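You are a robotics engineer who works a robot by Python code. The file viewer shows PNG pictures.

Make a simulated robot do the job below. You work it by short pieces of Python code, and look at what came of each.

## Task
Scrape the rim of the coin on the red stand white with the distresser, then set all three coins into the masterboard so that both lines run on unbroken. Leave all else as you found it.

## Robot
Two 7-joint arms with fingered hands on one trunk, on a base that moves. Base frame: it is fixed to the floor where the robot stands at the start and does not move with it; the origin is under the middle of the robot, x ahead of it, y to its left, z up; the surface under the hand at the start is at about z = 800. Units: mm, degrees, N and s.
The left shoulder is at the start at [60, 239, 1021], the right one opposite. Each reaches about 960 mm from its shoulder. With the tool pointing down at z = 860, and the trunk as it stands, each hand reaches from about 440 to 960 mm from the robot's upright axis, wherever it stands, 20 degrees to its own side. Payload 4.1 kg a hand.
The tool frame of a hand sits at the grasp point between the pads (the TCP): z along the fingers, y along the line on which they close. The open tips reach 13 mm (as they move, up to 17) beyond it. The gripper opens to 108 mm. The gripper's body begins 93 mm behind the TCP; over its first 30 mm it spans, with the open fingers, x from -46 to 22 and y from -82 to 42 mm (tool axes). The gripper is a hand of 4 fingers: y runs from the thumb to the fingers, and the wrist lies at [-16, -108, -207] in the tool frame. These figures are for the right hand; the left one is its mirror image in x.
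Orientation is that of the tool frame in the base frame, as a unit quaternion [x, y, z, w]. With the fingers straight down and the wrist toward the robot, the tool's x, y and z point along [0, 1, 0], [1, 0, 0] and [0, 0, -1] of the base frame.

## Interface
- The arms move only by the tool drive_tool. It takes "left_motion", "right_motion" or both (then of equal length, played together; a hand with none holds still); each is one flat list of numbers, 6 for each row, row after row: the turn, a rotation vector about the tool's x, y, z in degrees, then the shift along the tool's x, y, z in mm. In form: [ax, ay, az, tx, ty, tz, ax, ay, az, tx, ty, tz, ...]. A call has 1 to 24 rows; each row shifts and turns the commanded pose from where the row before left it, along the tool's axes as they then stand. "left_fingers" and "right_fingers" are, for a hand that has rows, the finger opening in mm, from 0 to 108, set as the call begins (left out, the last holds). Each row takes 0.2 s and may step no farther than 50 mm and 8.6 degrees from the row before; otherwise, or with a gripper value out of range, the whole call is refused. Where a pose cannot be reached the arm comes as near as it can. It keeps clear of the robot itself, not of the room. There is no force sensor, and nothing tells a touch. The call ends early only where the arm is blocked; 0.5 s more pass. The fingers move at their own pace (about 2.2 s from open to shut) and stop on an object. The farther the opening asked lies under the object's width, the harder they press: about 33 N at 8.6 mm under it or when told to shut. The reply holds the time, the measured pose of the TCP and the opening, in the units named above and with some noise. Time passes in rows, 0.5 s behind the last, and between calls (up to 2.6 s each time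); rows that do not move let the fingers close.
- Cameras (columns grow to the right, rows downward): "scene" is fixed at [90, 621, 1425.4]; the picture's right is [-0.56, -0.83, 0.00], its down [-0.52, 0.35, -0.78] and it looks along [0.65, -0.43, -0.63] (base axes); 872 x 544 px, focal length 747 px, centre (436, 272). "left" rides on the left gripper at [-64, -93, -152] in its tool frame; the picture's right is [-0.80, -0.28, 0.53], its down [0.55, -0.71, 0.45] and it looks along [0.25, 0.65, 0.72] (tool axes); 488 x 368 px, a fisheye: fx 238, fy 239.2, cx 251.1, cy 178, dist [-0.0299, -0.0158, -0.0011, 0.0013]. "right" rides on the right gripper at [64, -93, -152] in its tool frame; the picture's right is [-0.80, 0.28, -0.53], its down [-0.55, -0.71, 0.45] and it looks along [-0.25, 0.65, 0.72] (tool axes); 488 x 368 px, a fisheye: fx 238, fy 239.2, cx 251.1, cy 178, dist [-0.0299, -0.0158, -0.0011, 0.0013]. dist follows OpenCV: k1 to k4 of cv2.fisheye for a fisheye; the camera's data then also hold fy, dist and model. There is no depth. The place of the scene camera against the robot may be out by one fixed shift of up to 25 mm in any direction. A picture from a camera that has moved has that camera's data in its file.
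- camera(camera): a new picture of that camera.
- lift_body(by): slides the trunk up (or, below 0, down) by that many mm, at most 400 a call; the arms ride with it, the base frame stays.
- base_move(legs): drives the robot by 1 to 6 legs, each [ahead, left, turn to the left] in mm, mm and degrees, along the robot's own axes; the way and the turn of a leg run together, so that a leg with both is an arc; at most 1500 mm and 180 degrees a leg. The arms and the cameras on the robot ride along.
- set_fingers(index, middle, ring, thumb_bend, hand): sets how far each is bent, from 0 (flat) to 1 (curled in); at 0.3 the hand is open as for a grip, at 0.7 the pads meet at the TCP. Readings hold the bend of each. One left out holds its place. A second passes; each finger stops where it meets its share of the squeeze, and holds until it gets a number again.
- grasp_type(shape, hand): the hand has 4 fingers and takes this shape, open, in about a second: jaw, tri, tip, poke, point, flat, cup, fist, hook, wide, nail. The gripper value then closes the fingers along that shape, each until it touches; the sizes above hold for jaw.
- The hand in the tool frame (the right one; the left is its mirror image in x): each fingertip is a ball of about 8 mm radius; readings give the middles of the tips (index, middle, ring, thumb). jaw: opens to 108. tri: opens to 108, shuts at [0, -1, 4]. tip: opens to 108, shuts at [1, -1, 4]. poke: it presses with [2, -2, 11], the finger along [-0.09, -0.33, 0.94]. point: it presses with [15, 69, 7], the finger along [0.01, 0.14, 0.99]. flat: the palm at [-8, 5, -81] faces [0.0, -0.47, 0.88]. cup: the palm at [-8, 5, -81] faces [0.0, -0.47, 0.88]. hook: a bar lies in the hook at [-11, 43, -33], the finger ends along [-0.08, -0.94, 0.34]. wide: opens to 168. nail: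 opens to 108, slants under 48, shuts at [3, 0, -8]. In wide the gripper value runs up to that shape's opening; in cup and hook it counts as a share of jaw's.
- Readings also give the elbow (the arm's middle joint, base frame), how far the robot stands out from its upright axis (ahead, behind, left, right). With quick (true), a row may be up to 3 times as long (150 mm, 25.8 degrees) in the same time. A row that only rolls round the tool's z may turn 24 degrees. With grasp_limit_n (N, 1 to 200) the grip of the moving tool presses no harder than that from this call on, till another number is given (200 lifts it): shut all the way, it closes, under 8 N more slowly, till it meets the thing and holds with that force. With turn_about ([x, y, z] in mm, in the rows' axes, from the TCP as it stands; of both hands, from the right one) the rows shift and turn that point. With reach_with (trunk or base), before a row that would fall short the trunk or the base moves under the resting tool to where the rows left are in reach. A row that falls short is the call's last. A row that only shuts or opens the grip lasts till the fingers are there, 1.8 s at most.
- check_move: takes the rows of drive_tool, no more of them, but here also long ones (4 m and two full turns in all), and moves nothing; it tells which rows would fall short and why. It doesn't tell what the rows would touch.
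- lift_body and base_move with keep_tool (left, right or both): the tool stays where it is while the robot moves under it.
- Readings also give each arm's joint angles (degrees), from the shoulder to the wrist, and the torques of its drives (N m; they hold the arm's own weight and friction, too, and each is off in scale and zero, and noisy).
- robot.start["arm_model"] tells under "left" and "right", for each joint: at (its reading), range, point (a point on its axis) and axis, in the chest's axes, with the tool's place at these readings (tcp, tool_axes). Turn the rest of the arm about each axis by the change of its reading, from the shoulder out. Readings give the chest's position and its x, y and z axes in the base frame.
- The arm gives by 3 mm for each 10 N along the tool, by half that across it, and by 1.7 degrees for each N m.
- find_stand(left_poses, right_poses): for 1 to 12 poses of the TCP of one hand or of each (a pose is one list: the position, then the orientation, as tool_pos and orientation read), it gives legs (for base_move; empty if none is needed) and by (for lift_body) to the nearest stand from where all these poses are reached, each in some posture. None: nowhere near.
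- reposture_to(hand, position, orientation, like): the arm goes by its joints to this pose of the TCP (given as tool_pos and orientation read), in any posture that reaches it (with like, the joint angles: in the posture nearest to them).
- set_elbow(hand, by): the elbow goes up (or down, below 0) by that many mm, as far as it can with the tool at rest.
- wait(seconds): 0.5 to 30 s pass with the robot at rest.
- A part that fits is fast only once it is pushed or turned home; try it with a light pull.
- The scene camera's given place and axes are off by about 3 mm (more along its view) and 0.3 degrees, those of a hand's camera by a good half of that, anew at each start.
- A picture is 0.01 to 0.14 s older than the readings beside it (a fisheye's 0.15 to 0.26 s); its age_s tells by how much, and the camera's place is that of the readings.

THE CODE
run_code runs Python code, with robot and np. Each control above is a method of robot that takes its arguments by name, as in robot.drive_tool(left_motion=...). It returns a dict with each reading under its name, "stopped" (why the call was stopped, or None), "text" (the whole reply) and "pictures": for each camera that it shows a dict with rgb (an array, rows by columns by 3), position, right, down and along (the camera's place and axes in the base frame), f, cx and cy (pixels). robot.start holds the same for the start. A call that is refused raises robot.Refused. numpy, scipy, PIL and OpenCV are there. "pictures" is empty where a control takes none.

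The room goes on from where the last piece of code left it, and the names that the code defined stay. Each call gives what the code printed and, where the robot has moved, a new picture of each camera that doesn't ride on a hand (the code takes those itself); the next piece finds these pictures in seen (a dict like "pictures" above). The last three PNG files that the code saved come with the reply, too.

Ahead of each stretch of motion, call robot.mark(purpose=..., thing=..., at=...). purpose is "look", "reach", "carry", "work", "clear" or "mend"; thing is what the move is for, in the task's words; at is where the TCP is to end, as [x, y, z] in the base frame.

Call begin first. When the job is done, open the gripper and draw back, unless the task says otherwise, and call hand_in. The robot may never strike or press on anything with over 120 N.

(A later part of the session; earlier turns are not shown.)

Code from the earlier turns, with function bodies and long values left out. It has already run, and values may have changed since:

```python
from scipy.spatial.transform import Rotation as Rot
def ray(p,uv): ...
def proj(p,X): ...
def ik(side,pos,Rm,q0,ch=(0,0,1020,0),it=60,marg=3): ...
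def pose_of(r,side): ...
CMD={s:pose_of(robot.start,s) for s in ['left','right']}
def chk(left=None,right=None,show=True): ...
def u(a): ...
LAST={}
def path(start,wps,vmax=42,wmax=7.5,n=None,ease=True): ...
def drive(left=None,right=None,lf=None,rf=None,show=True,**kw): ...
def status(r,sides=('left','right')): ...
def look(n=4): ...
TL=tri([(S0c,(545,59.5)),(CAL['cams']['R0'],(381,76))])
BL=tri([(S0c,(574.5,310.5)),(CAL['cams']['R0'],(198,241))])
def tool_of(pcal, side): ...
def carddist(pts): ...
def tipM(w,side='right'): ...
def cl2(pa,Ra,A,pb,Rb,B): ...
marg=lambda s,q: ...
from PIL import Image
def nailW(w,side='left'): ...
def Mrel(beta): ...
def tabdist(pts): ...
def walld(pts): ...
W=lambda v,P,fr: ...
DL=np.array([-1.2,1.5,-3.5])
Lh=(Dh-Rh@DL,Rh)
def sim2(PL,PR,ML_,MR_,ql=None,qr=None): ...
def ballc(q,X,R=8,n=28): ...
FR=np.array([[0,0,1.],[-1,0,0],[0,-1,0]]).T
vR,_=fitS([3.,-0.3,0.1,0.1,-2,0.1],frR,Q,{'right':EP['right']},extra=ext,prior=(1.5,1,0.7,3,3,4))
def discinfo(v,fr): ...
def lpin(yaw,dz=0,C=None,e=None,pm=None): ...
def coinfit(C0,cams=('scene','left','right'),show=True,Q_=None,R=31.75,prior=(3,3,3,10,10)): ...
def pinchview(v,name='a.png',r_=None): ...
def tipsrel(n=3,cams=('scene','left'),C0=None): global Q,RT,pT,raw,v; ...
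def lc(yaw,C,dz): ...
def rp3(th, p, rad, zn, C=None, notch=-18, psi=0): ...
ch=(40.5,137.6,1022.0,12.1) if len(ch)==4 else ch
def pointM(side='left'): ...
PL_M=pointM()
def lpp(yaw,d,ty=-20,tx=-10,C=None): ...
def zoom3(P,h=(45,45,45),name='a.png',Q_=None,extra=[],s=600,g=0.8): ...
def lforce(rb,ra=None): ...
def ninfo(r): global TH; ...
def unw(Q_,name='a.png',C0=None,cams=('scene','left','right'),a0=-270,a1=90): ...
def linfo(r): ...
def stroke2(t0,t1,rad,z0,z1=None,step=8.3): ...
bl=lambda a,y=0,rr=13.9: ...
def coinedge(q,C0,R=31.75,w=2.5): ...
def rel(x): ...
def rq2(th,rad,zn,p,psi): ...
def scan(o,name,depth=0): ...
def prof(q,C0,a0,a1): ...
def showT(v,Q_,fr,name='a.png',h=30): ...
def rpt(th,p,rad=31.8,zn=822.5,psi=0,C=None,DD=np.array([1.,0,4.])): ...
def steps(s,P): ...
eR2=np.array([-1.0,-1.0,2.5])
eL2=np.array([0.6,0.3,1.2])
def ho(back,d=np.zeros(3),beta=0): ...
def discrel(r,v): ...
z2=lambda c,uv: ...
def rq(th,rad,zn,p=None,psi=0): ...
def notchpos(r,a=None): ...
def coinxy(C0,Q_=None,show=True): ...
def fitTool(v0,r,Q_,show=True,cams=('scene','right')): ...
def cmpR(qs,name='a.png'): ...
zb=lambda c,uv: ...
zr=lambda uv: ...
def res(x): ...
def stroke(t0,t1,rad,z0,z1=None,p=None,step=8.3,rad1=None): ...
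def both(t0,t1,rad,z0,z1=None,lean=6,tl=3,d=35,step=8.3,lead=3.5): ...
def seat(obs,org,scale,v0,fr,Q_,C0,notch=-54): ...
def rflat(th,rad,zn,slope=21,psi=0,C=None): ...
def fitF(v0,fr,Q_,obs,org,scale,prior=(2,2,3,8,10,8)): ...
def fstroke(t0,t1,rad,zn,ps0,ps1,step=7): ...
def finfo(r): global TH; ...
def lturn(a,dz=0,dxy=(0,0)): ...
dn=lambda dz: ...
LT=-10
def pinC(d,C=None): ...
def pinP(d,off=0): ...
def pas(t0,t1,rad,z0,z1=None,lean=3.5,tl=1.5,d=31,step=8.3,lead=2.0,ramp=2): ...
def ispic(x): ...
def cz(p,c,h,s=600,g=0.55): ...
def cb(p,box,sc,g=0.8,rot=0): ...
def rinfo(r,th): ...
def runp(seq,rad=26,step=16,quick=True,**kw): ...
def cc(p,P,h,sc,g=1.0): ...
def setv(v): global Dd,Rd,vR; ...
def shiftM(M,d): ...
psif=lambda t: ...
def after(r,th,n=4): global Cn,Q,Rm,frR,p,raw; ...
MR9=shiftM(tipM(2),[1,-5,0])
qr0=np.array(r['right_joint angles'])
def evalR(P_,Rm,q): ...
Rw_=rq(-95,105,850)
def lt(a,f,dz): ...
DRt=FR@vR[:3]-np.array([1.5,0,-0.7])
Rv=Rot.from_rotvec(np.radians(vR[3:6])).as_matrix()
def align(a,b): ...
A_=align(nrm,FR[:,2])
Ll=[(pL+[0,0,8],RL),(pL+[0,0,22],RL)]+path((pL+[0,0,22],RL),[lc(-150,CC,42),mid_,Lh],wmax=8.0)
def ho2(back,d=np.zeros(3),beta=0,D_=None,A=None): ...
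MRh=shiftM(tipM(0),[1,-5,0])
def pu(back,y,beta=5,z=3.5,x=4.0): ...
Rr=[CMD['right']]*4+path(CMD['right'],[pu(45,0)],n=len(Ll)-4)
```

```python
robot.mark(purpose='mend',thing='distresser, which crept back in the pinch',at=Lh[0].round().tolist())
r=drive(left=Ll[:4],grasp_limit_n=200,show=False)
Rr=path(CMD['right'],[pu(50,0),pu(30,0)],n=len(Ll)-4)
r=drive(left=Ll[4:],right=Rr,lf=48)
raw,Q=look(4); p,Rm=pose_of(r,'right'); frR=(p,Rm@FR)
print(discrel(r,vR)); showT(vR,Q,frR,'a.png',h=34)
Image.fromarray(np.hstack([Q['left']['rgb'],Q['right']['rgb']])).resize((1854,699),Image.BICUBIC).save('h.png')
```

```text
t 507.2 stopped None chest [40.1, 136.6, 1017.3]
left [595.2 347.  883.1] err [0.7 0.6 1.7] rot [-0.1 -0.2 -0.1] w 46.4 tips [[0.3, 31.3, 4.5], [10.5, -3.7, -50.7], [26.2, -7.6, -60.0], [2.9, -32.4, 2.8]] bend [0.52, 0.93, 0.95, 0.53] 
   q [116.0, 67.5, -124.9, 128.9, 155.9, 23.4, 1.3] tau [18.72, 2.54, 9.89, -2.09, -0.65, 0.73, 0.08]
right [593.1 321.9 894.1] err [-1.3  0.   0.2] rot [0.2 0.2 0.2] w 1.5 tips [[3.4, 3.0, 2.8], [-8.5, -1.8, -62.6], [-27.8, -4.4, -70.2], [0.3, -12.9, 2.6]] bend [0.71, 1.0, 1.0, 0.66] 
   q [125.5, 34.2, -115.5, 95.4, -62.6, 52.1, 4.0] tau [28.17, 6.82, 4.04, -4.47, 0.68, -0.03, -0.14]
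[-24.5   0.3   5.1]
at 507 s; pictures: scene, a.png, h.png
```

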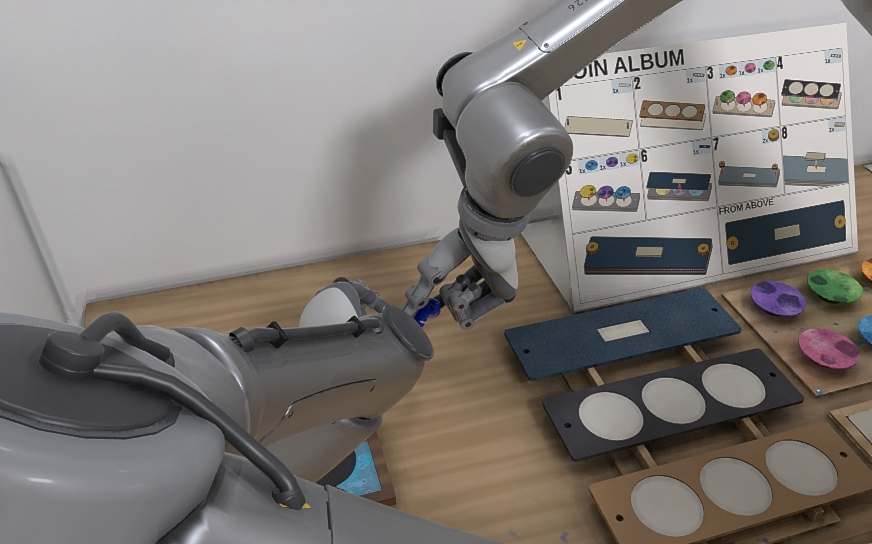

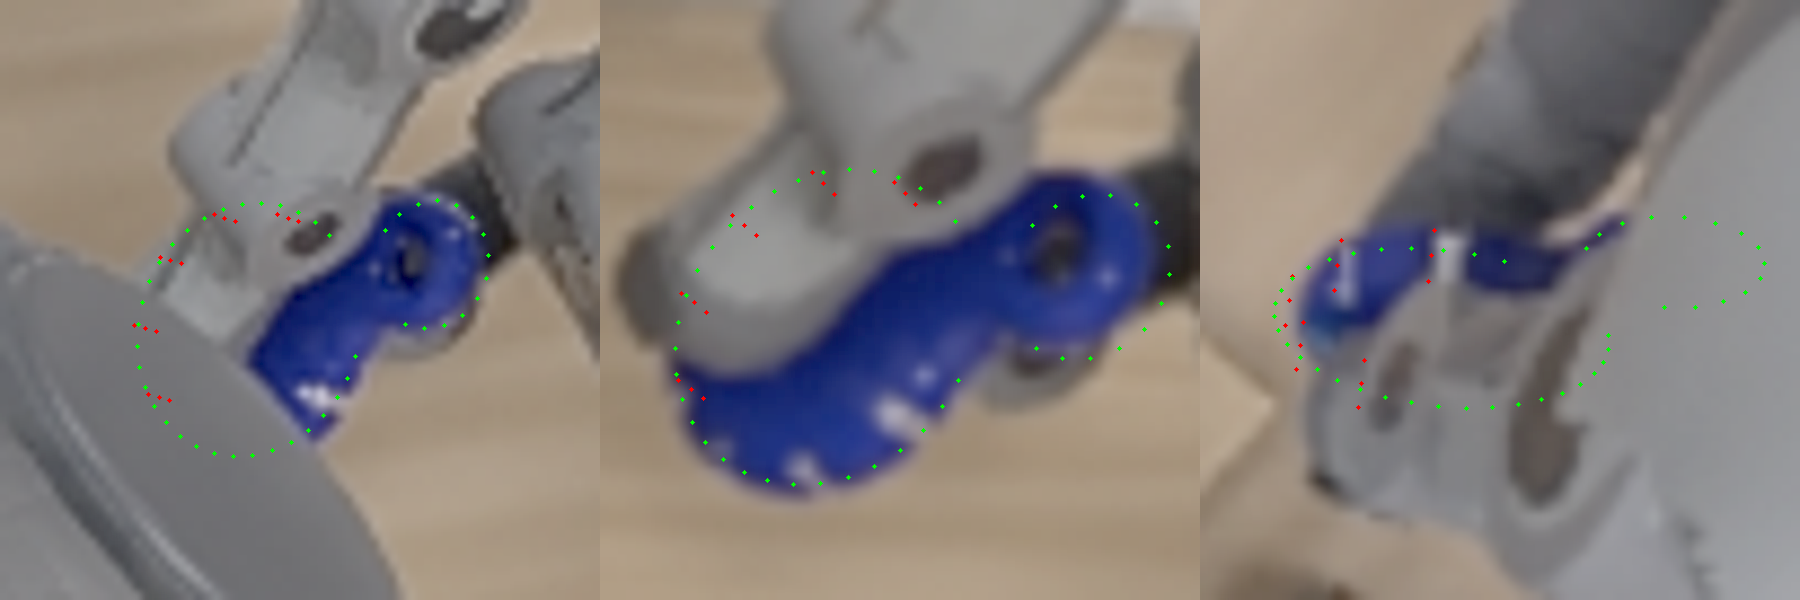

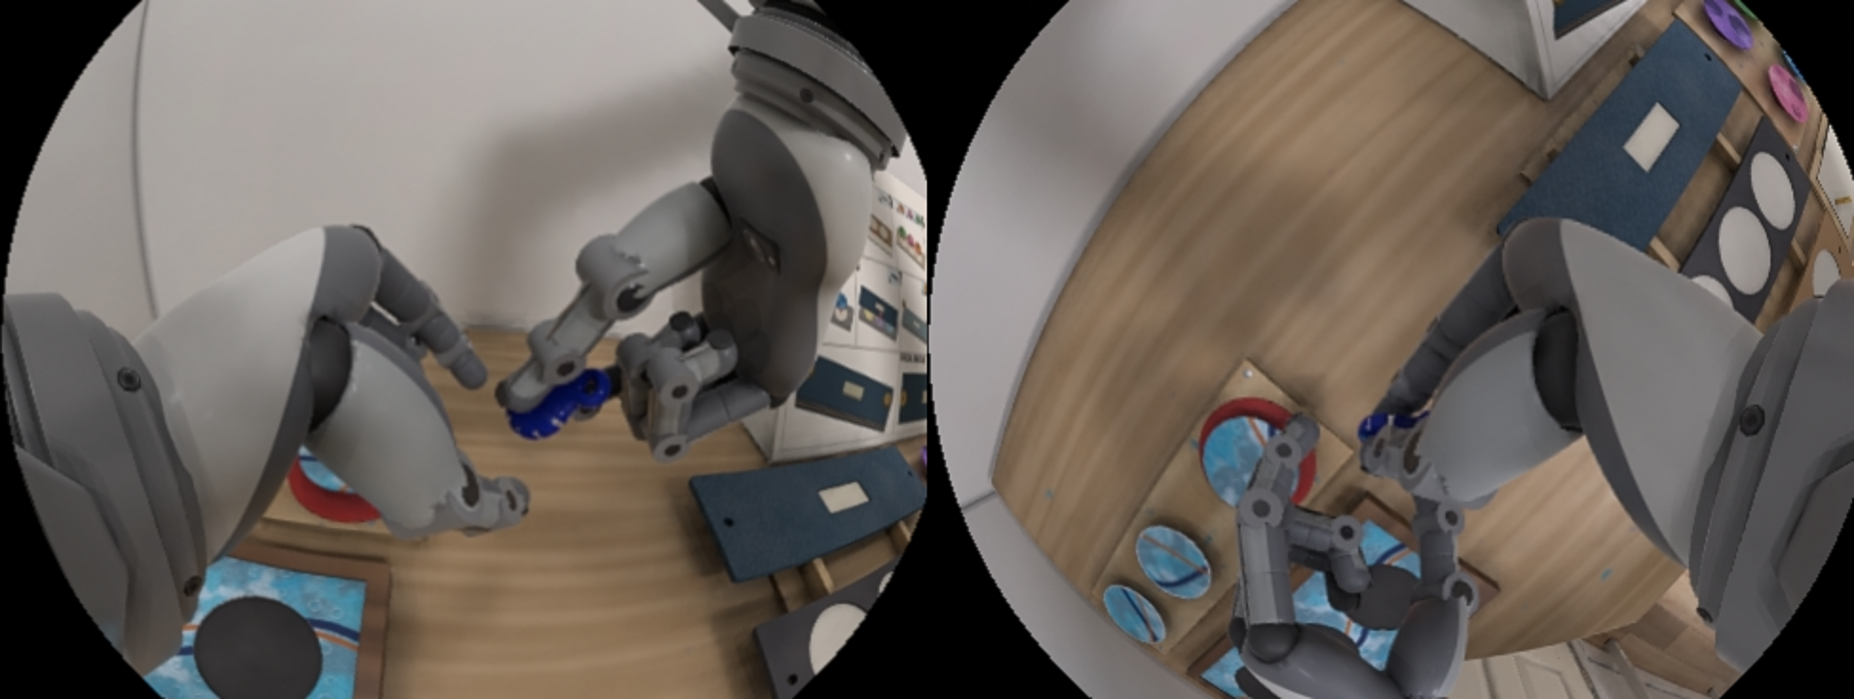

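```python
Pc=W(vR,np.array([[-8,0,0.]]),frR)[0]
org={c:proj(Q[c],Pc)[0].astype(int)-34 for c in Q}; scale={c:600/68 for c in Q}
obs={'scene':[(np.array([-24.7,0,1.5]),(410,262)),(bl(126,1.5),(315,398))],
     'left':[(np.array([-24.7,0,1.0]),(458,250)),(bl(126,1.5),(296,415)),(bl(90,2),(203,468)),(bl(54,2.5),(122,447))],
     'right':[(bl(-126,-2.8),(250,236)),(bl(-90,0),(145,275))]}
v=fitF(vR,frR,Q,obs,org,scale,prior=(3,4,3,10,10,10)); showT(v,Q,frR,'a.png',h=34)
def indisc(v,r): return ((np.array(r['right_fingertips'])[[0,3]]-FR@v[:3])@(FR@Rot.from_rotvec(np.radians(v[3:6])).as_matrix())).round(1)
print(indisc(v,r),discrel(r,v))
pl,Rl=pose_of(r,'left'); print('right tips in left frame',((p+np.array(r['right_fingertips'])[[0,3]]@Rm.T-pl)@Rl).round(1))
```

```text
[  0.4   2.7   4.4 -10.5  -0.8 -18.   -0.6   0.2  -1.7  -1.    0.3  -0.1] [1.2 0.8 1.  4.  2.5 1.8] rms 0.57
[[ 3.8 -3.6 -8.4]
 [ 3.3 -3.6  7.8]] [-24.9  -0.6   4.7]
right tips in left frame [[-23.4   4.   13.3]
 [-22.5   4.2  -2.8]]
at 507 s; pictures: a.png
```

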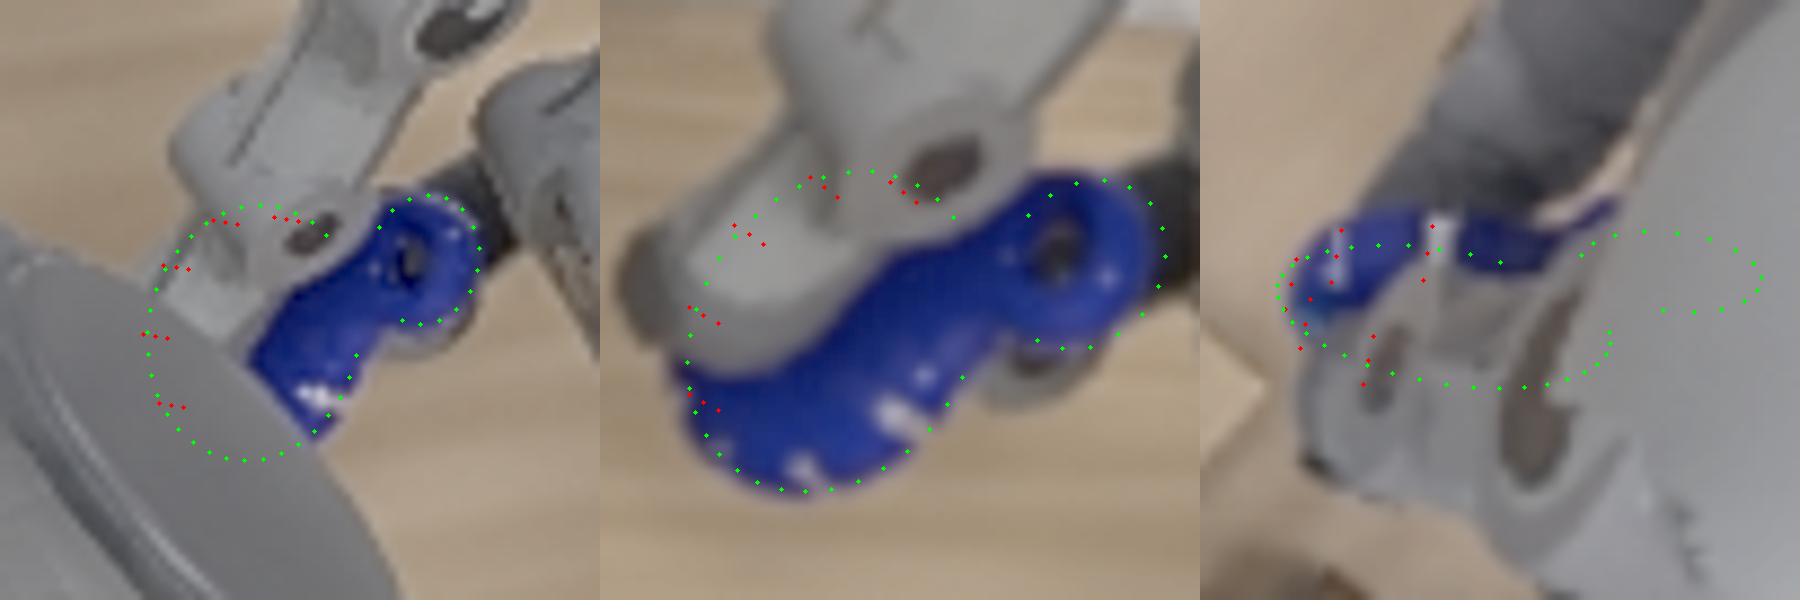

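```python
setv(v); DRt=FR@v[:3]
Rv=Rot.from_rotvec(np.radians(v[3:6])).as_matrix(); A_=align(FR@Rv[:,2],FR[:,2])
eL2=np.array([0.7,0.6,1.7]); eR2=np.array([-1.3,0,0.8])
for y in (-5,-10,-17):
    P_,Rm=pu(0,y,beta=18,z=3.3,x=5.5+(y+10)*0.15); print(cl2(Lh[0]+eL2,Lh[1],tipM(48,'left'),P_+eR2,Rm,MRh))
Rr=[pu(22,-1,beta=9,z=3.8),pu(12,-2,beta=14,z=3.5),pu(4,-4,beta=18,z=3.3,x=5.5),pu(0,-7,beta=18,z=3.3,x=6),pu(0,-8,beta=18,z=3.3,x=5.8)]
print(steps('right',Rr))
r=drive(right=Rr); print(discrel(r,vR))
raw,Q=look(3); p,Rm=pose_of(r,'right'); frR=(p,Rm@FR); showT(vR,Q,frR,'a.png',h=40)
```

```text
(np.float64(4.2), 'curl', 'thumb')
(np.float64(6.2), 'curl', 'thumb')
(np.float64(4.3), 'thumb', 'index')
(np.float64(7.0), np.float64(9.9))
t 508.7 stopped None chest [39.9, 136.8, 1017.3]
right [589.8 345.2 871.2] err [-3.1  0.3 -0.4] rot [0.3 0.3 0.4] w 1.6 tips [[3.4, 3.0, 2.8], [-8.5, -1.8, -62.6], [-27.8, -4.4, -70.2], [0.1, -14.0, 3.6]] bend [0.71, 1.0, 1.0, 0.66] 
   q [131.4, 25.9, -121.8, 100.4, -77.9, 38.6, 32.6] tau [26.12, 7.49, 3.26, -4.35, 0.14, -0.06, -0.03]
[  6.4 -10.1   3.6]
at 509 s; pictures: scene, a.png
```

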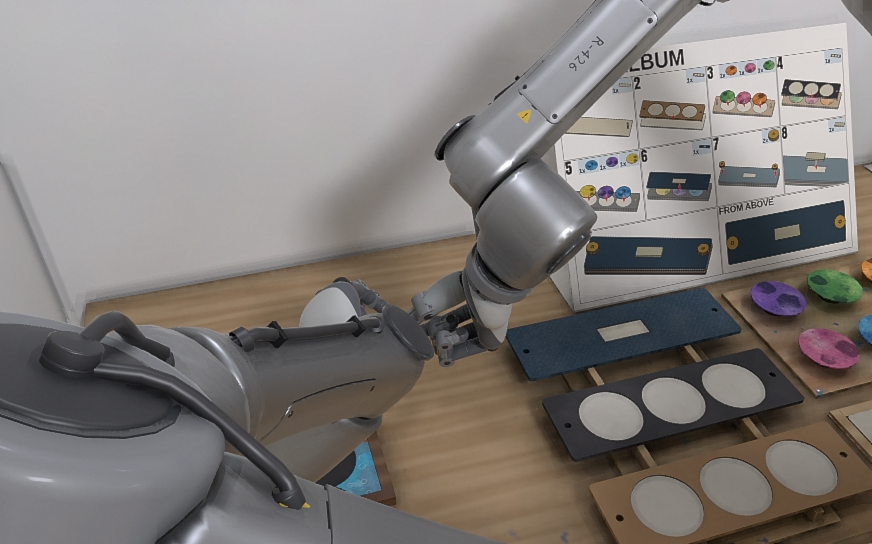

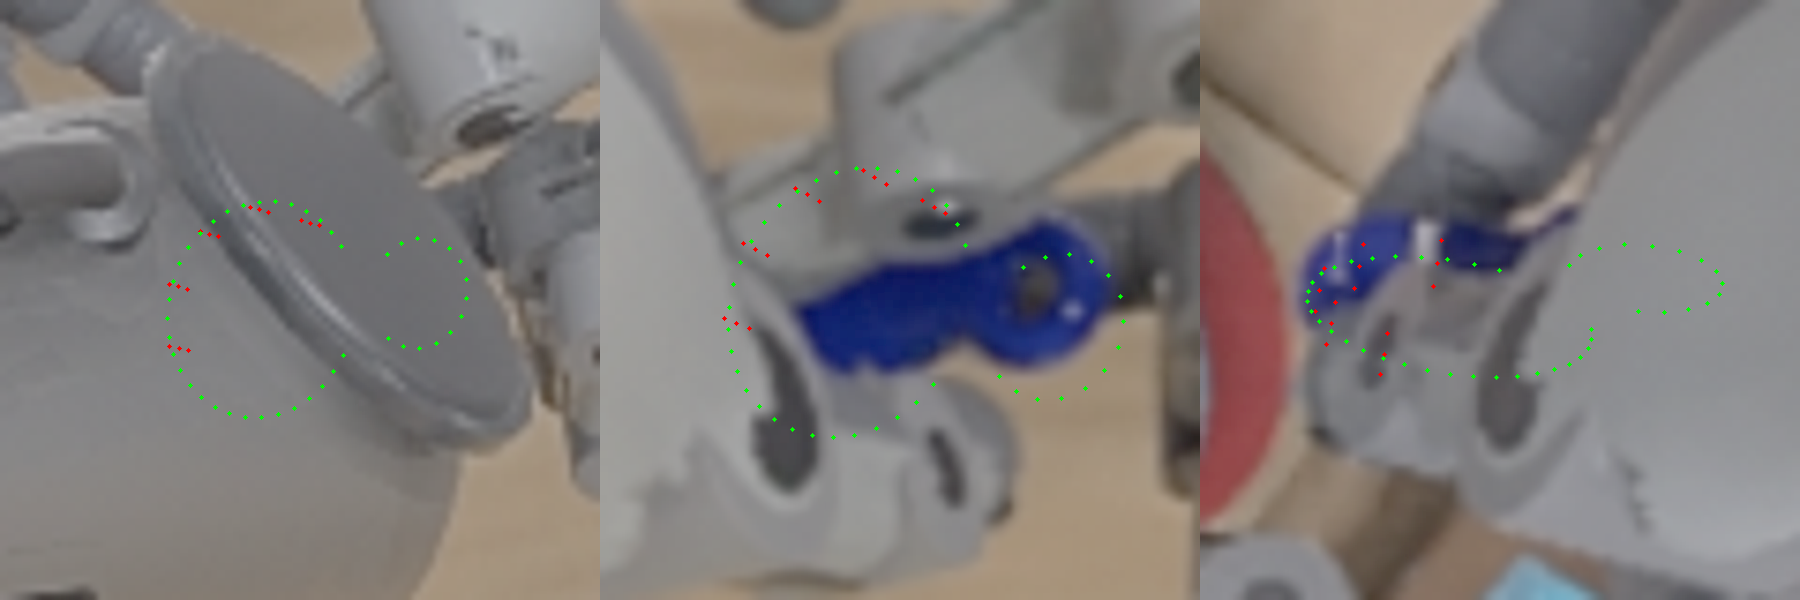

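```python
print(r['left_fingertips'],r['left_tool_pos'],r['left_joint torques'])
pl,Rl=tool_of(Q['left'],'left'); tf=np.array(r['left_fingertips'])
ex=[(ballc(Q['right'],pl+Rl@tf[3],8),(255,255,0))]
a=cb(Q['left'],(215,185,325,300),8,g=0.7); b=cb(Q['right'],(195,185,305,300),8,g=0.7)
Image.fromarray(np.hstack([a,b])).save('a.png')
# ring hole in the left frame from the left camera, on the disc plane z=3.5+1
Pc=W(vR,np.array([[-8,0,0.]]),frR)[0]; o_=proj(Q['left'],Pc)[0].astype(int)-40
def inL(uv,z):
    d=ray(Q['left'],np.array([uv]))[0]@Rl; c=(Q['left']['position']-pl)@Rl; return (c+d*(z-c[2])/d[2]).round(1)
print('hole',inL((np.array([438,290])+0.5)/7.5-0.5+o_,2.6),'model',((W(vR,np.array([[-24.7,0,1.]]),frR)[0]-pl)@Rl).round(1))
```

```text
[[0.3, 31.3, 4.5], [10.5, -3.7, -50.7], [26.2, -7.6, -60.0], [2.9, -32.4, 2.8]] [595.2, 347.1, 883.1] [19.05, 2.49, 10.1, -1.79, -0.65, 0.7, 0.12]
hole [-14.  -21.    2.6] model [-13.6 -24.8   2.4]
at 509 s; pictures: a.png
```

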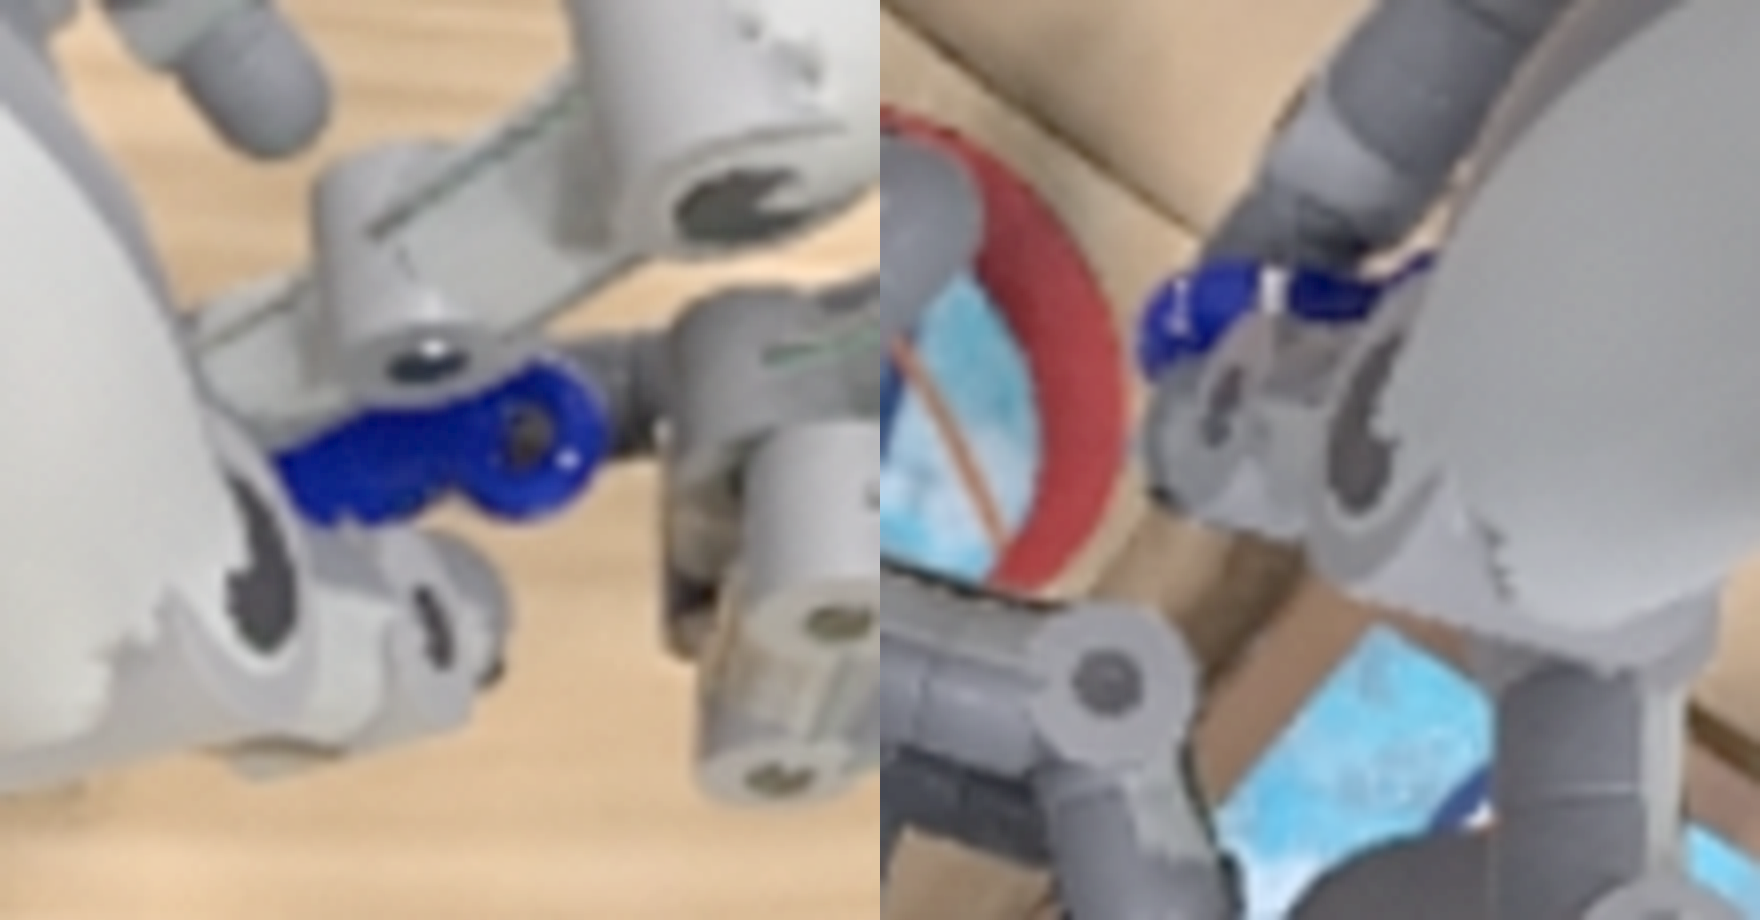

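```python
Rr=[pu(0,y,beta=18,z=3.3,x=5.5+(y+8)*0.15) for y in (-9,-10.5,-12,-13.5,-15,-16.5,-18)]
r=drive(right=Rr,grasp_limit_n=2.5); print(discrel(r,vR),r['left_fingertips'],r['left_joint torques'])
raw,Q=look(3); p,Rm=pose_of(r,'right'); frR=(p,Rm@FR)
a=cb(Q['left'],(215,185,325,300),8,g=0.7); b=cb(Q['right'],(195,185,305,300),8,g=0.7)
Image.fromarray(np.hstack([a,b])).save('a.png')
```

```text
t 510.6 stopped None chest [39.9, 136.8, 1017.3]
right [580.5 344.3 870.9] err [-2.5  0.8  0.9] rot [0.2 0.4 0.4] w 2.0 tips [[2.8, 5.0, 4.3], [-8.8, -3.3, -57.6], [-26.5, -6.2, -65.6], [-0.1, -12.8, 4.4]] bend [0.7, 0.97, 0.99, 0.68] 
   q [132.2, 25.6, -121.7, 101.8, -78.5, 38.4, 34.5] tau [25.47, 6.84, 3.62, -4.46, 0.33, 0.1, -0.09]
[  4.2 -19.2   2.4] [[0.3, 31.3, 4.5], [10.5, -3.7, -50.7], [26.2, -7.6, -60.0], [3.2, -31.2, 2.3]] [19.39, 1.85, 10.21, -2.68, -0.72, 0.84, 0.09]
at 511 s; pictures: scene, a.png
```

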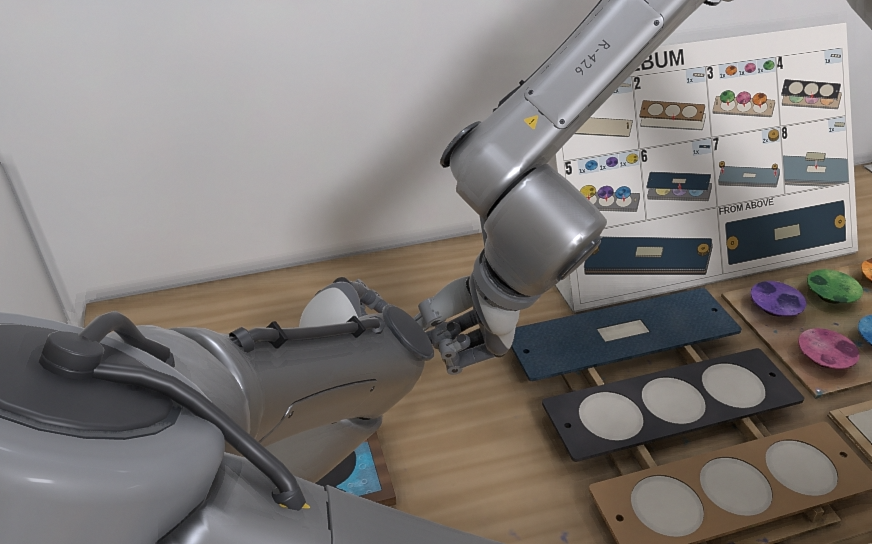

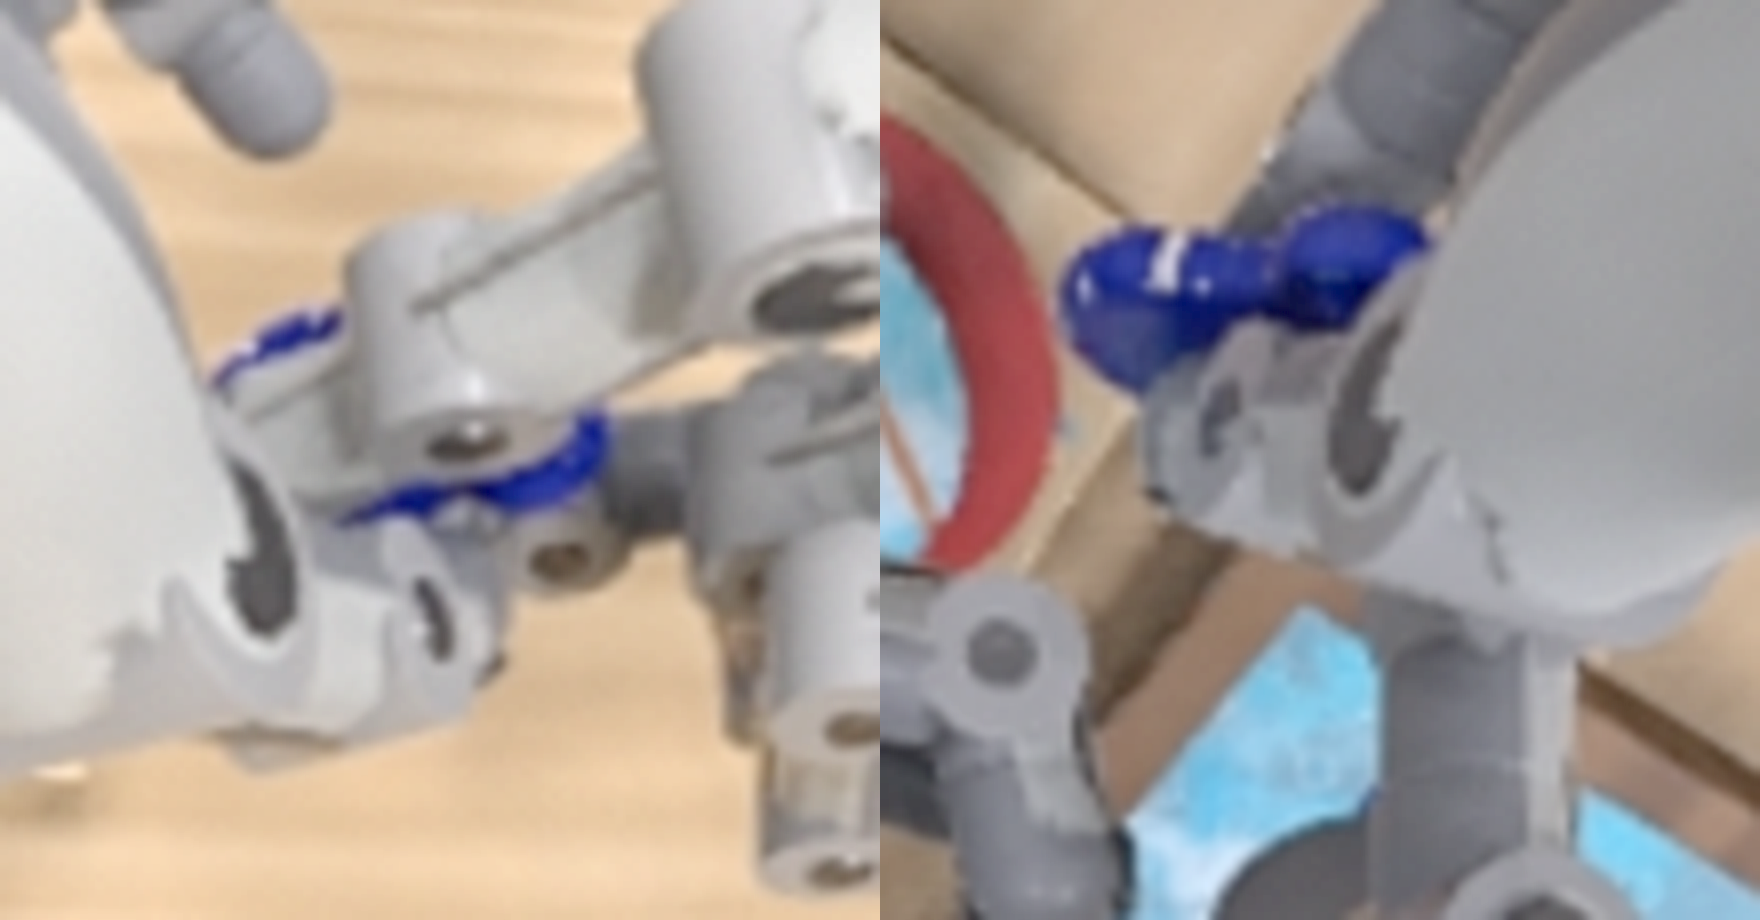

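```python
Rr=[pu(0,-17,beta=18,z=3.3,x=4.2),pu(0,-14,beta=18,z=3.3,x=4.2),pu(2,-11,beta=18,z=3.3,x=4.2)]
r=drive(right=Rr,grasp_limit_n=12,show=False); print(r['right_fingertips'])
Rr=[pu(8,-8,beta=17,z=3.3),pu(16,-6,beta=15,z=3.3),pu(25,-5,beta=12,z=3.3),pu(31,-5,beta=10,z=3.3),pu(32,-5,beta=10,z=3.3)]
r=drive(right=Rr,grasp_limit_n=31)
raw,Q=look(4); p,Rm=pose_of(r,'right'); frR=(p,Rm@FR)
v0=vR+np.array([1.5,-7.5,-2,0,0,0]); showT(v0,Q,frR,'a.png',h=34)
```

```text
[[1.4, 3.5, 4.0], [-9.0, -2.6, -63.1], [-26.4, -4.3, -70.1], [-0.6, -12.3, 2.5]]
t 513.2 stopped None chest [41.2, 138.0, 1018.6]
right [587.  321.6 894.3] err [-2.5  0.8 -0.6] rot [0.1 0.  0.1] w 0.1 tips [[2.7, 2.9, 3.2], [-9.0, -2.6, -63.1], [-26.4, -4.3, -70.1], [1.6, -11.2, 3.0]] bend [0.71, 1.0, 1.0, 0.68] 
   q [128.7, 34.6, -118.5, 101.4, -70.0, 42.8, 14.9] tau [25.49, 5.45, 3.77, -4.02, 0.32, -0.32, -0.04]
at 513 s; pictures: scene, a.png
```

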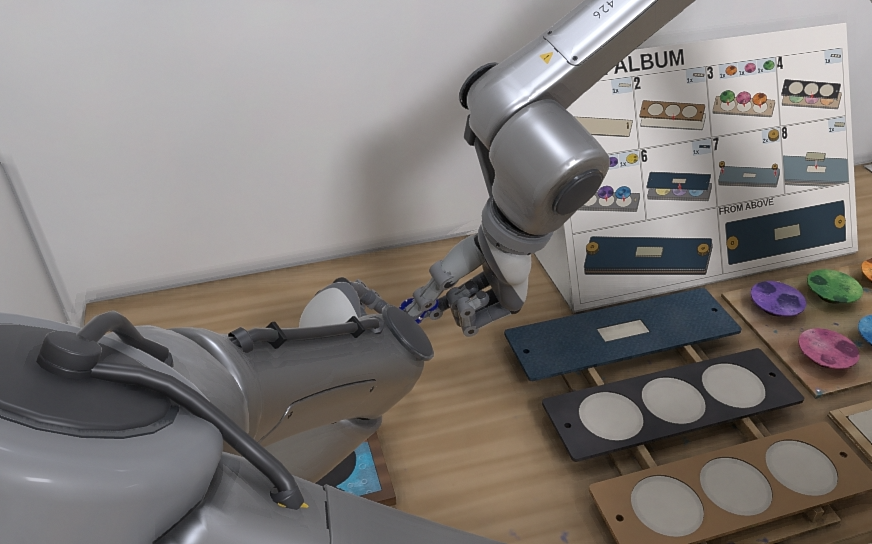

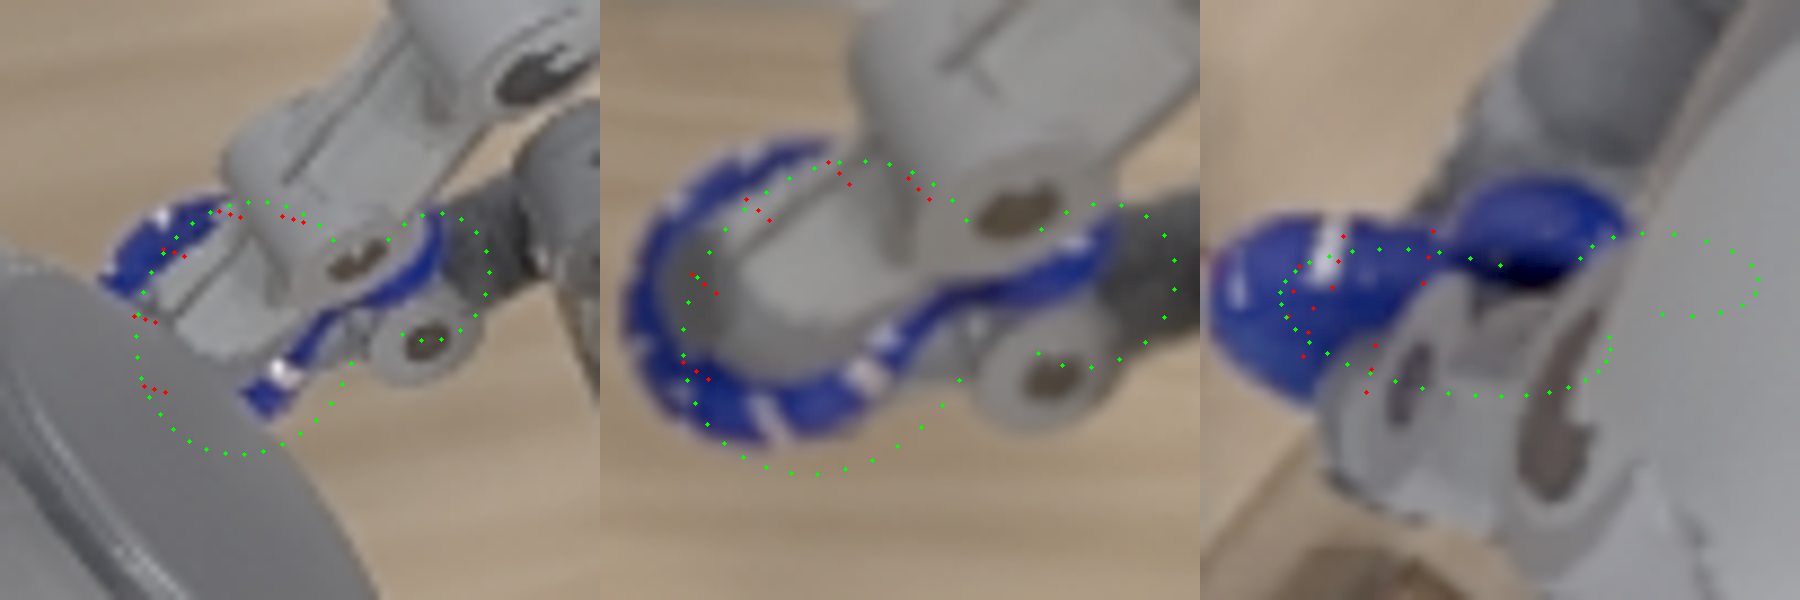

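```python
Pc=W(v0,np.array([[-8,0,0.]]),frR)[0]
org={c:proj(Q[c],Pc)[0].astype(int)-34 for c in Q}
obs={'scene':[(bl(126,1.5),(283,372)),(bl(-90,1.5),(162,217))],
     'left':[(bl(126,1),(265,378)),(bl(90,1),(165,418)),(bl(54,2),(85,415)),(bl(18,2),(40,345)),(bl(-54,2),(75,197)),(bl(-90,2),(148,160))],
     'right':[(bl(-126,-2.6),(133,222)),(bl(-126,2.6),(122,280)),(bl(-90,0.5),(40,290))]}
v=fitF(v0+[3,-4,0,0,0,0],frR,Q,obs,org,scale,prior=(5,5,3,12,12,12)); showT(v,Q,frR,'a.png',h=34)
print(indisc(v,r)); vR11=v.copy()
```

```text
[ 7.  -8.5  4.8 -5.9 -9.9 -5.4  0.7  0.2  0.7  0.2 -0.2  0.4] [1.1 0.7 1.2 2.2 3.6 1.2] rms 1.06
[[-5.6  6.1 -6.3]
 [-3.4  5.8  7.7]]
at 513 s; pictures: a.png
```

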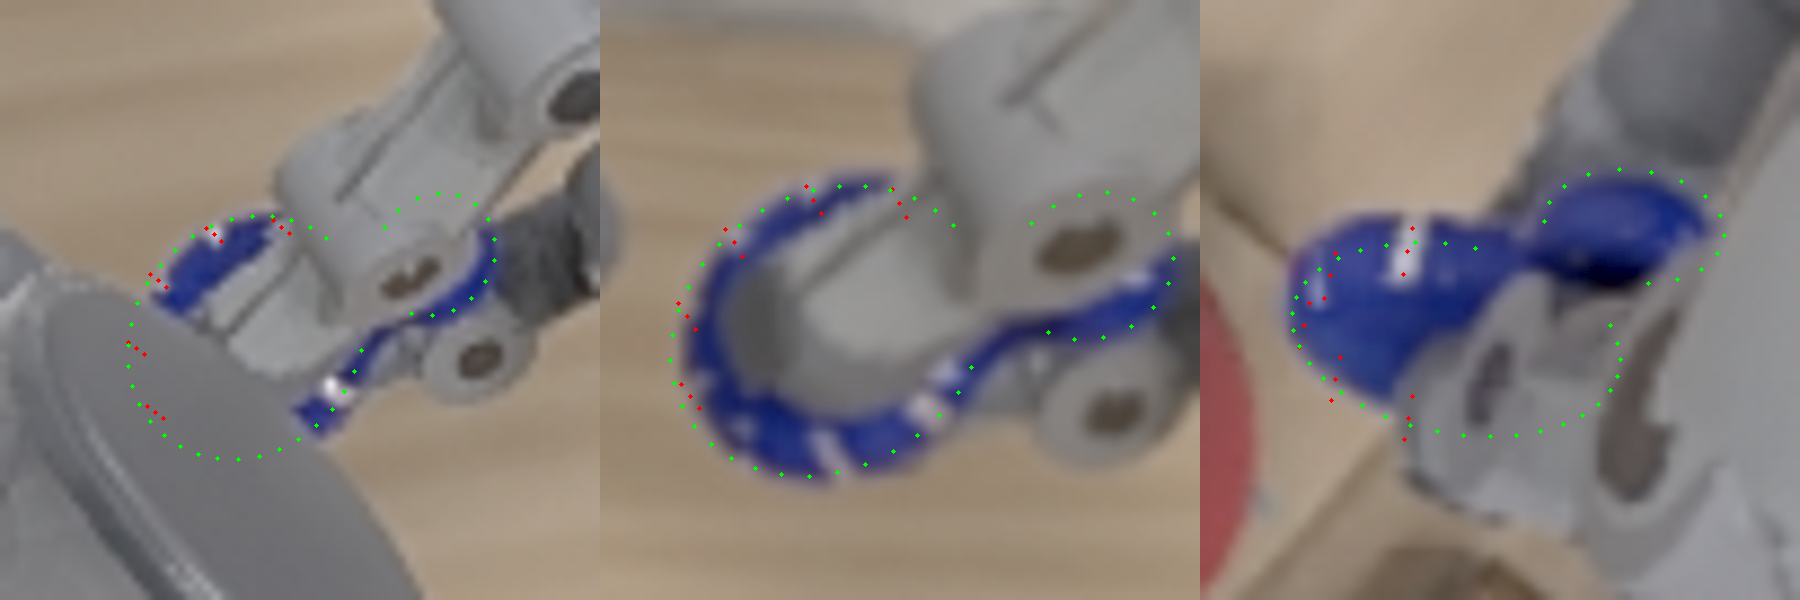

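```python
setv(vR11); Cst=np.array([655.2,401.2,822.5]); CC=np.array([654.7,401.8,822.5]); eR=np.array([-2.0,0.5,0.8]); PP=54; MR9=shiftM(tipM(0),[1,-4,0])
Rw_=rq(-62,60,838,psi=0)
Rr=path(CMD['right'],[pu(60,5,beta=5),rq(-80,95,880),Rw_],vmax=30)
Ll=path(CMD['left'],[pinP(-45)],n=len(Rr)-3); Ll=[CMD['left']]*3+Ll
print(len(Rr),steps('right',Rr),steps('left',Ll))
_=sim2(Ll[::2]+[Ll[-1]],Rr[::2]+[Rr[-1]],tipM(48,'left'),MR9)
print(cl2(*pinP(-45),PL_M,*Rw_,MR9))
L,R_=runp([(-52,-181,823)],rad=27.5)
_=sim2([pinP(11)]*len(R_),R_,PL_M,MR9)
```

```text
19 (np.float64(7.0), np.float64(24.7)) (np.float64(4.2), np.float64(8.9))
0 e 0 0 m 9 29 hh 28.7 index thumb env 61.4 table 61.4 album card 251 tab 183 wall 155 arms 296
1 e 0 0 m 9 30 hh 40.3 index thumb env 61.4 table 73.4 album card 242 tab 183 wall 155 arms 319
2 e 0 0 m 14 29 hh 46.1 index thumb env 56.3 frame 71.9 album card 241 tab 187 wall 150 arms 330
3 e 0 0 m 21 28 hh 58.0 index thumb env 44.3 frame 70.6 album card 236 tab 179 wall 136 arms 350
4 e 0 0 m 25 26 hh 70.8 index thumb env 39.9 frame 69.2 album card 225 tab 186 wall 119 arms 371
5 e 0 0 m 30 24 hh 84.0 index thumb env 37.4 frame 67.6 album card 208 tab 195 wall 107 arms 393
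6 e 0 0 m 33 23 hh 97.7 index thumb env 35.3 frame 66.3 album card 187 tab 204 wall 105 arms 415
7 e 0 0 m 31 22 hh 112.7 index thumb env 33.7 frame 64.7 album card 163 tab 213 wall 106 arms 437
8 e 0 0 m 31 21 hh 112.5 index thumb env 32.4 frame 50.8 table card 124 tab 221 wall 105 arms 448
9 e 0 0 m 32 20 hh 105.1 index thumb env 32.0 frame 27.7 plank card 111 tab 226 wall 103 arms 442
10 e 0 0 m 32 20 hh 105.1 index thumb env 32.0 frame 27.7 plank card 111 tab 226 wall 103 arms 442
(np.float64(74.1), 'index', 'thumb')
0 e 0 0 m 32 21 hh 33.9 index thumb env -7.1 coinR 7.5 plank card 141 tab 170 wall 103 arms 410
1 e 0 0 m 32 23 hh 33.5 index thumb env -7.1 coinR 7.5 plank card 177 tab 170 wall 103 arms 394
2 e 0 0 m 32 25 hh 33.0 index thumb env -7.1 coinR 7.5 plank card 221 tab 170 wall 103 arms 370
3 e 0 0 m 32 27 hh 32.6 index thumb env -7.1 coinR 7.5 plank card 265 tab 170 wall 103 arms 339
4 e 0 0 m 32 29 hh 32.2 index thumb env -7.1 coinR 7.5 plank card 297 tab 170 wall 103 arms 299
5 e 0 0 m 32 28 hh 31.9 index thumb env -7.1 coinR 7.5 plank card 313 tab 170 wall 103 arms 253
6 e 0 0 m 32 22 hh 31.7 index thumb env -7.1 coinR 7.5 plank card 321 tab 170 wall 103 arms 202
7 e 0 0 m 32 17 hh 11.4 cam wrist env -7.1 coinR 7.5 plank card 324 tab 170 wall 103 arms 163
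8 e 0 0 m 32 12 hh -22.8 cam wrist env -7.1 coinR 7.6 plank card 325 tab 170 wall 103 arms 127
9 e 0 0 m 32 12 hh -22.8 cam wrist env -7.1 coinR 7.6 plank card 325 tab 170 wall 103 arms 127
at 513 s; pictures: none, as the robot has not moved
```

```python
for vv_ in ([-5.9,-9.9,-5.4],[-7,-4,-5.4]):
  setv(np.r_[vR11[:3],vv_])
  for pp in (48,54,60):
    out=[]
    for th,ps in ((-170,8),(-178,12),(-178,18),(-181,20)):
        P_,Rm=rq(th,27.5,823,p=pp,psi=ps); out.append(cl2(*pinP(11,3.5*u(th)),PL_M,P_,Rm,MR9)[0])
    print(vv_,pp,out)
setv(np.r_[vR11[:3],-7,-5,-5.4])
for ly in (-55,-60,-65,-70):
    P_,Rm=rq(-178,27.5,823,p=54,psi=14); pl_=lpp(ly,11,LT,C=Cst); q,e,pt=ik('left',*pl_,np.array([80,68,-81,92,143,-45,-51.]),ch)
    print(ly,cl2(*pl_,PL_M,P_,Rm,MR9),walld(pt),tabdist(pt),marg('left',q))
```

```text
[-5.9, -9.9, -5.4] 48 [np.float64(13.4), np.float64(-1.4), np.float64(17.8), np.float64(13.9)]
[-5.9, -9.9, -5.4] 54 [np.float64(2.2), np.float64(-12.6), np.float64(6.2), np.float64(2.2)]
[-5.9, -9.9, -5.4] 60 [np.float64(-7.2), np.float64(-20.5), np.float64(-4.0), np.float64(-7.7)]
[-7, -4, -5.4] 48 [np.float64(28.2), np.float64(17.0), np.float64(28.4), np.float64(28.1)]
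[-7, -4, -5.4] 54 [np.float64(21.6), np.float64(8.2), np.float64(25.0), np.float64(21.2)]
[-7, -4, -5.4] 60 [np.float64(14.1), np.float64(2.2), np.float64(16.7), np.float64(13.3)]
-55 (np.float64(-4.1), 'cam', 'wrist') 109 170 27
-60 (np.float64(12.1), 'cam', 'wrist') 103 170 25
-65 (np.float64(27.8), 'cam', 'wrist') 94 170 23
-70 (np.float64(32.2), 'index', 'thumb') 87 170 22
at 513 s; pictures: none, as the robot has not moved
```

```python
LY=-63; PP=52; setv(np.r_[vR11[:3],-7,-6,-5.4]); psif=lambda t:np.interp(t,[-182,-155,-78,-52],[15,2,0,-4])
print([cl2(*pinP(11,3.5*u(th)),PL_M,*rq(th,27.5,823,psi=psif(th)),MR9) for th in (-165,-172,-180)])
Rw_=rq(-58,52,834,psi=-3)
Rr=path(CMD['right'],[pu(60,5,beta=5),rq(-80,90,880),Rw_],vmax=30)
Ll=[CMD['left']]*3+path(CMD['left'],[pinP(-45)],n=len(Rr)-3)
robot.mark(purpose='reach',thing='coin on the red stand, to hold it down',at=pinP(30)[0].round().tolist())
r=drive(left=Ll,right=Rr,show=False)
r=robot.grasp_type(shape='point',hand='left'); LAST['r']=r
r=drive(left=[pinP(d) for d in (-38,-28,-18,-10,-6)],grasp_limit_n=200); status(r,['right']); linfo(r); rLfree=r; rRfree=r
raw,Q=look(4); p,Rm=pose_of(r,'right'); frR=(p,Rm@FR); showT(vR11,Q,frR,'a.png'); zoom3(CC,(45,55,55),'b.png'); print(coinxy(CC))
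```

```text
[(np.float64(28.1), 'index', 'thumb'), (np.float64(27.3), 'cam', 'wrist'), (np.float64(12.9), 'cam', 'wrist')]
t 520.8 stopped None chest [41.6, 137.3, 1014.2]
left [637.9 465.8 823.9] err [ 2.4 -1.2  1.3] rot [-0.4 -0.  -0.3] w 103.8 tips [[-15.9, 67.2, -0.1], [10.6, -7.3, -60.5], [27.0, -10.0, -67.8], [-10.9, 33.8, -30.2]] bend [0.28, 0.99, 1.0, 0.98] 
   q [77.4, 65.8, -72.6, 91.5, 133.3, -54.1, -43.4] tau [23.6, 9.22, 12.22, -0.19, 0.04, 0.42, 0.09]
t 520.8 stopped None chest [41.6, 137.3, 1014.2]
right [695.4 338.1 836. ] err [-4.3  2.7  1.9] rot [-0.1  0.   0. ] w 0.1 tips [[2.7, 2.9, 3.2], [-9.0, -2.6, -63.1], [-26.4, -4.3, -70.1], [1.6, -11.2, 3.0]] bend [0.71, 1.0, 1.0, 0.68] 
   q [125.2, 26.6, -139.5, 85.3, -108.1, -4.3, -58.2] tau [31.37, 7.36, 2.05, -5.42, 0.13, -0.3, 0.0]
   ball [655.4 400.7 838.7] F [-0.7  0.4  0.8] bend 0.28 tcp [637.9 465.8 823.9]
scene [654.3 401.8] {'navy': [-100.8, -22.7, -2.1, 56.1, 93.6], 'orange': [-75.1, -22.8, 166.7]}
left [653.8 403.6] {'navy': [-102.5, -46.8, 96.3], 'orange': [-76.7, 168.0]}
right [654.  402.5] {'navy': [-101.5, 70.5, 88.3, 97.3], 'orange': [-75.1, 167.4]}
[654.  402.5 822.5]
at 521 s; pictures: scene, a.png, b.png
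```

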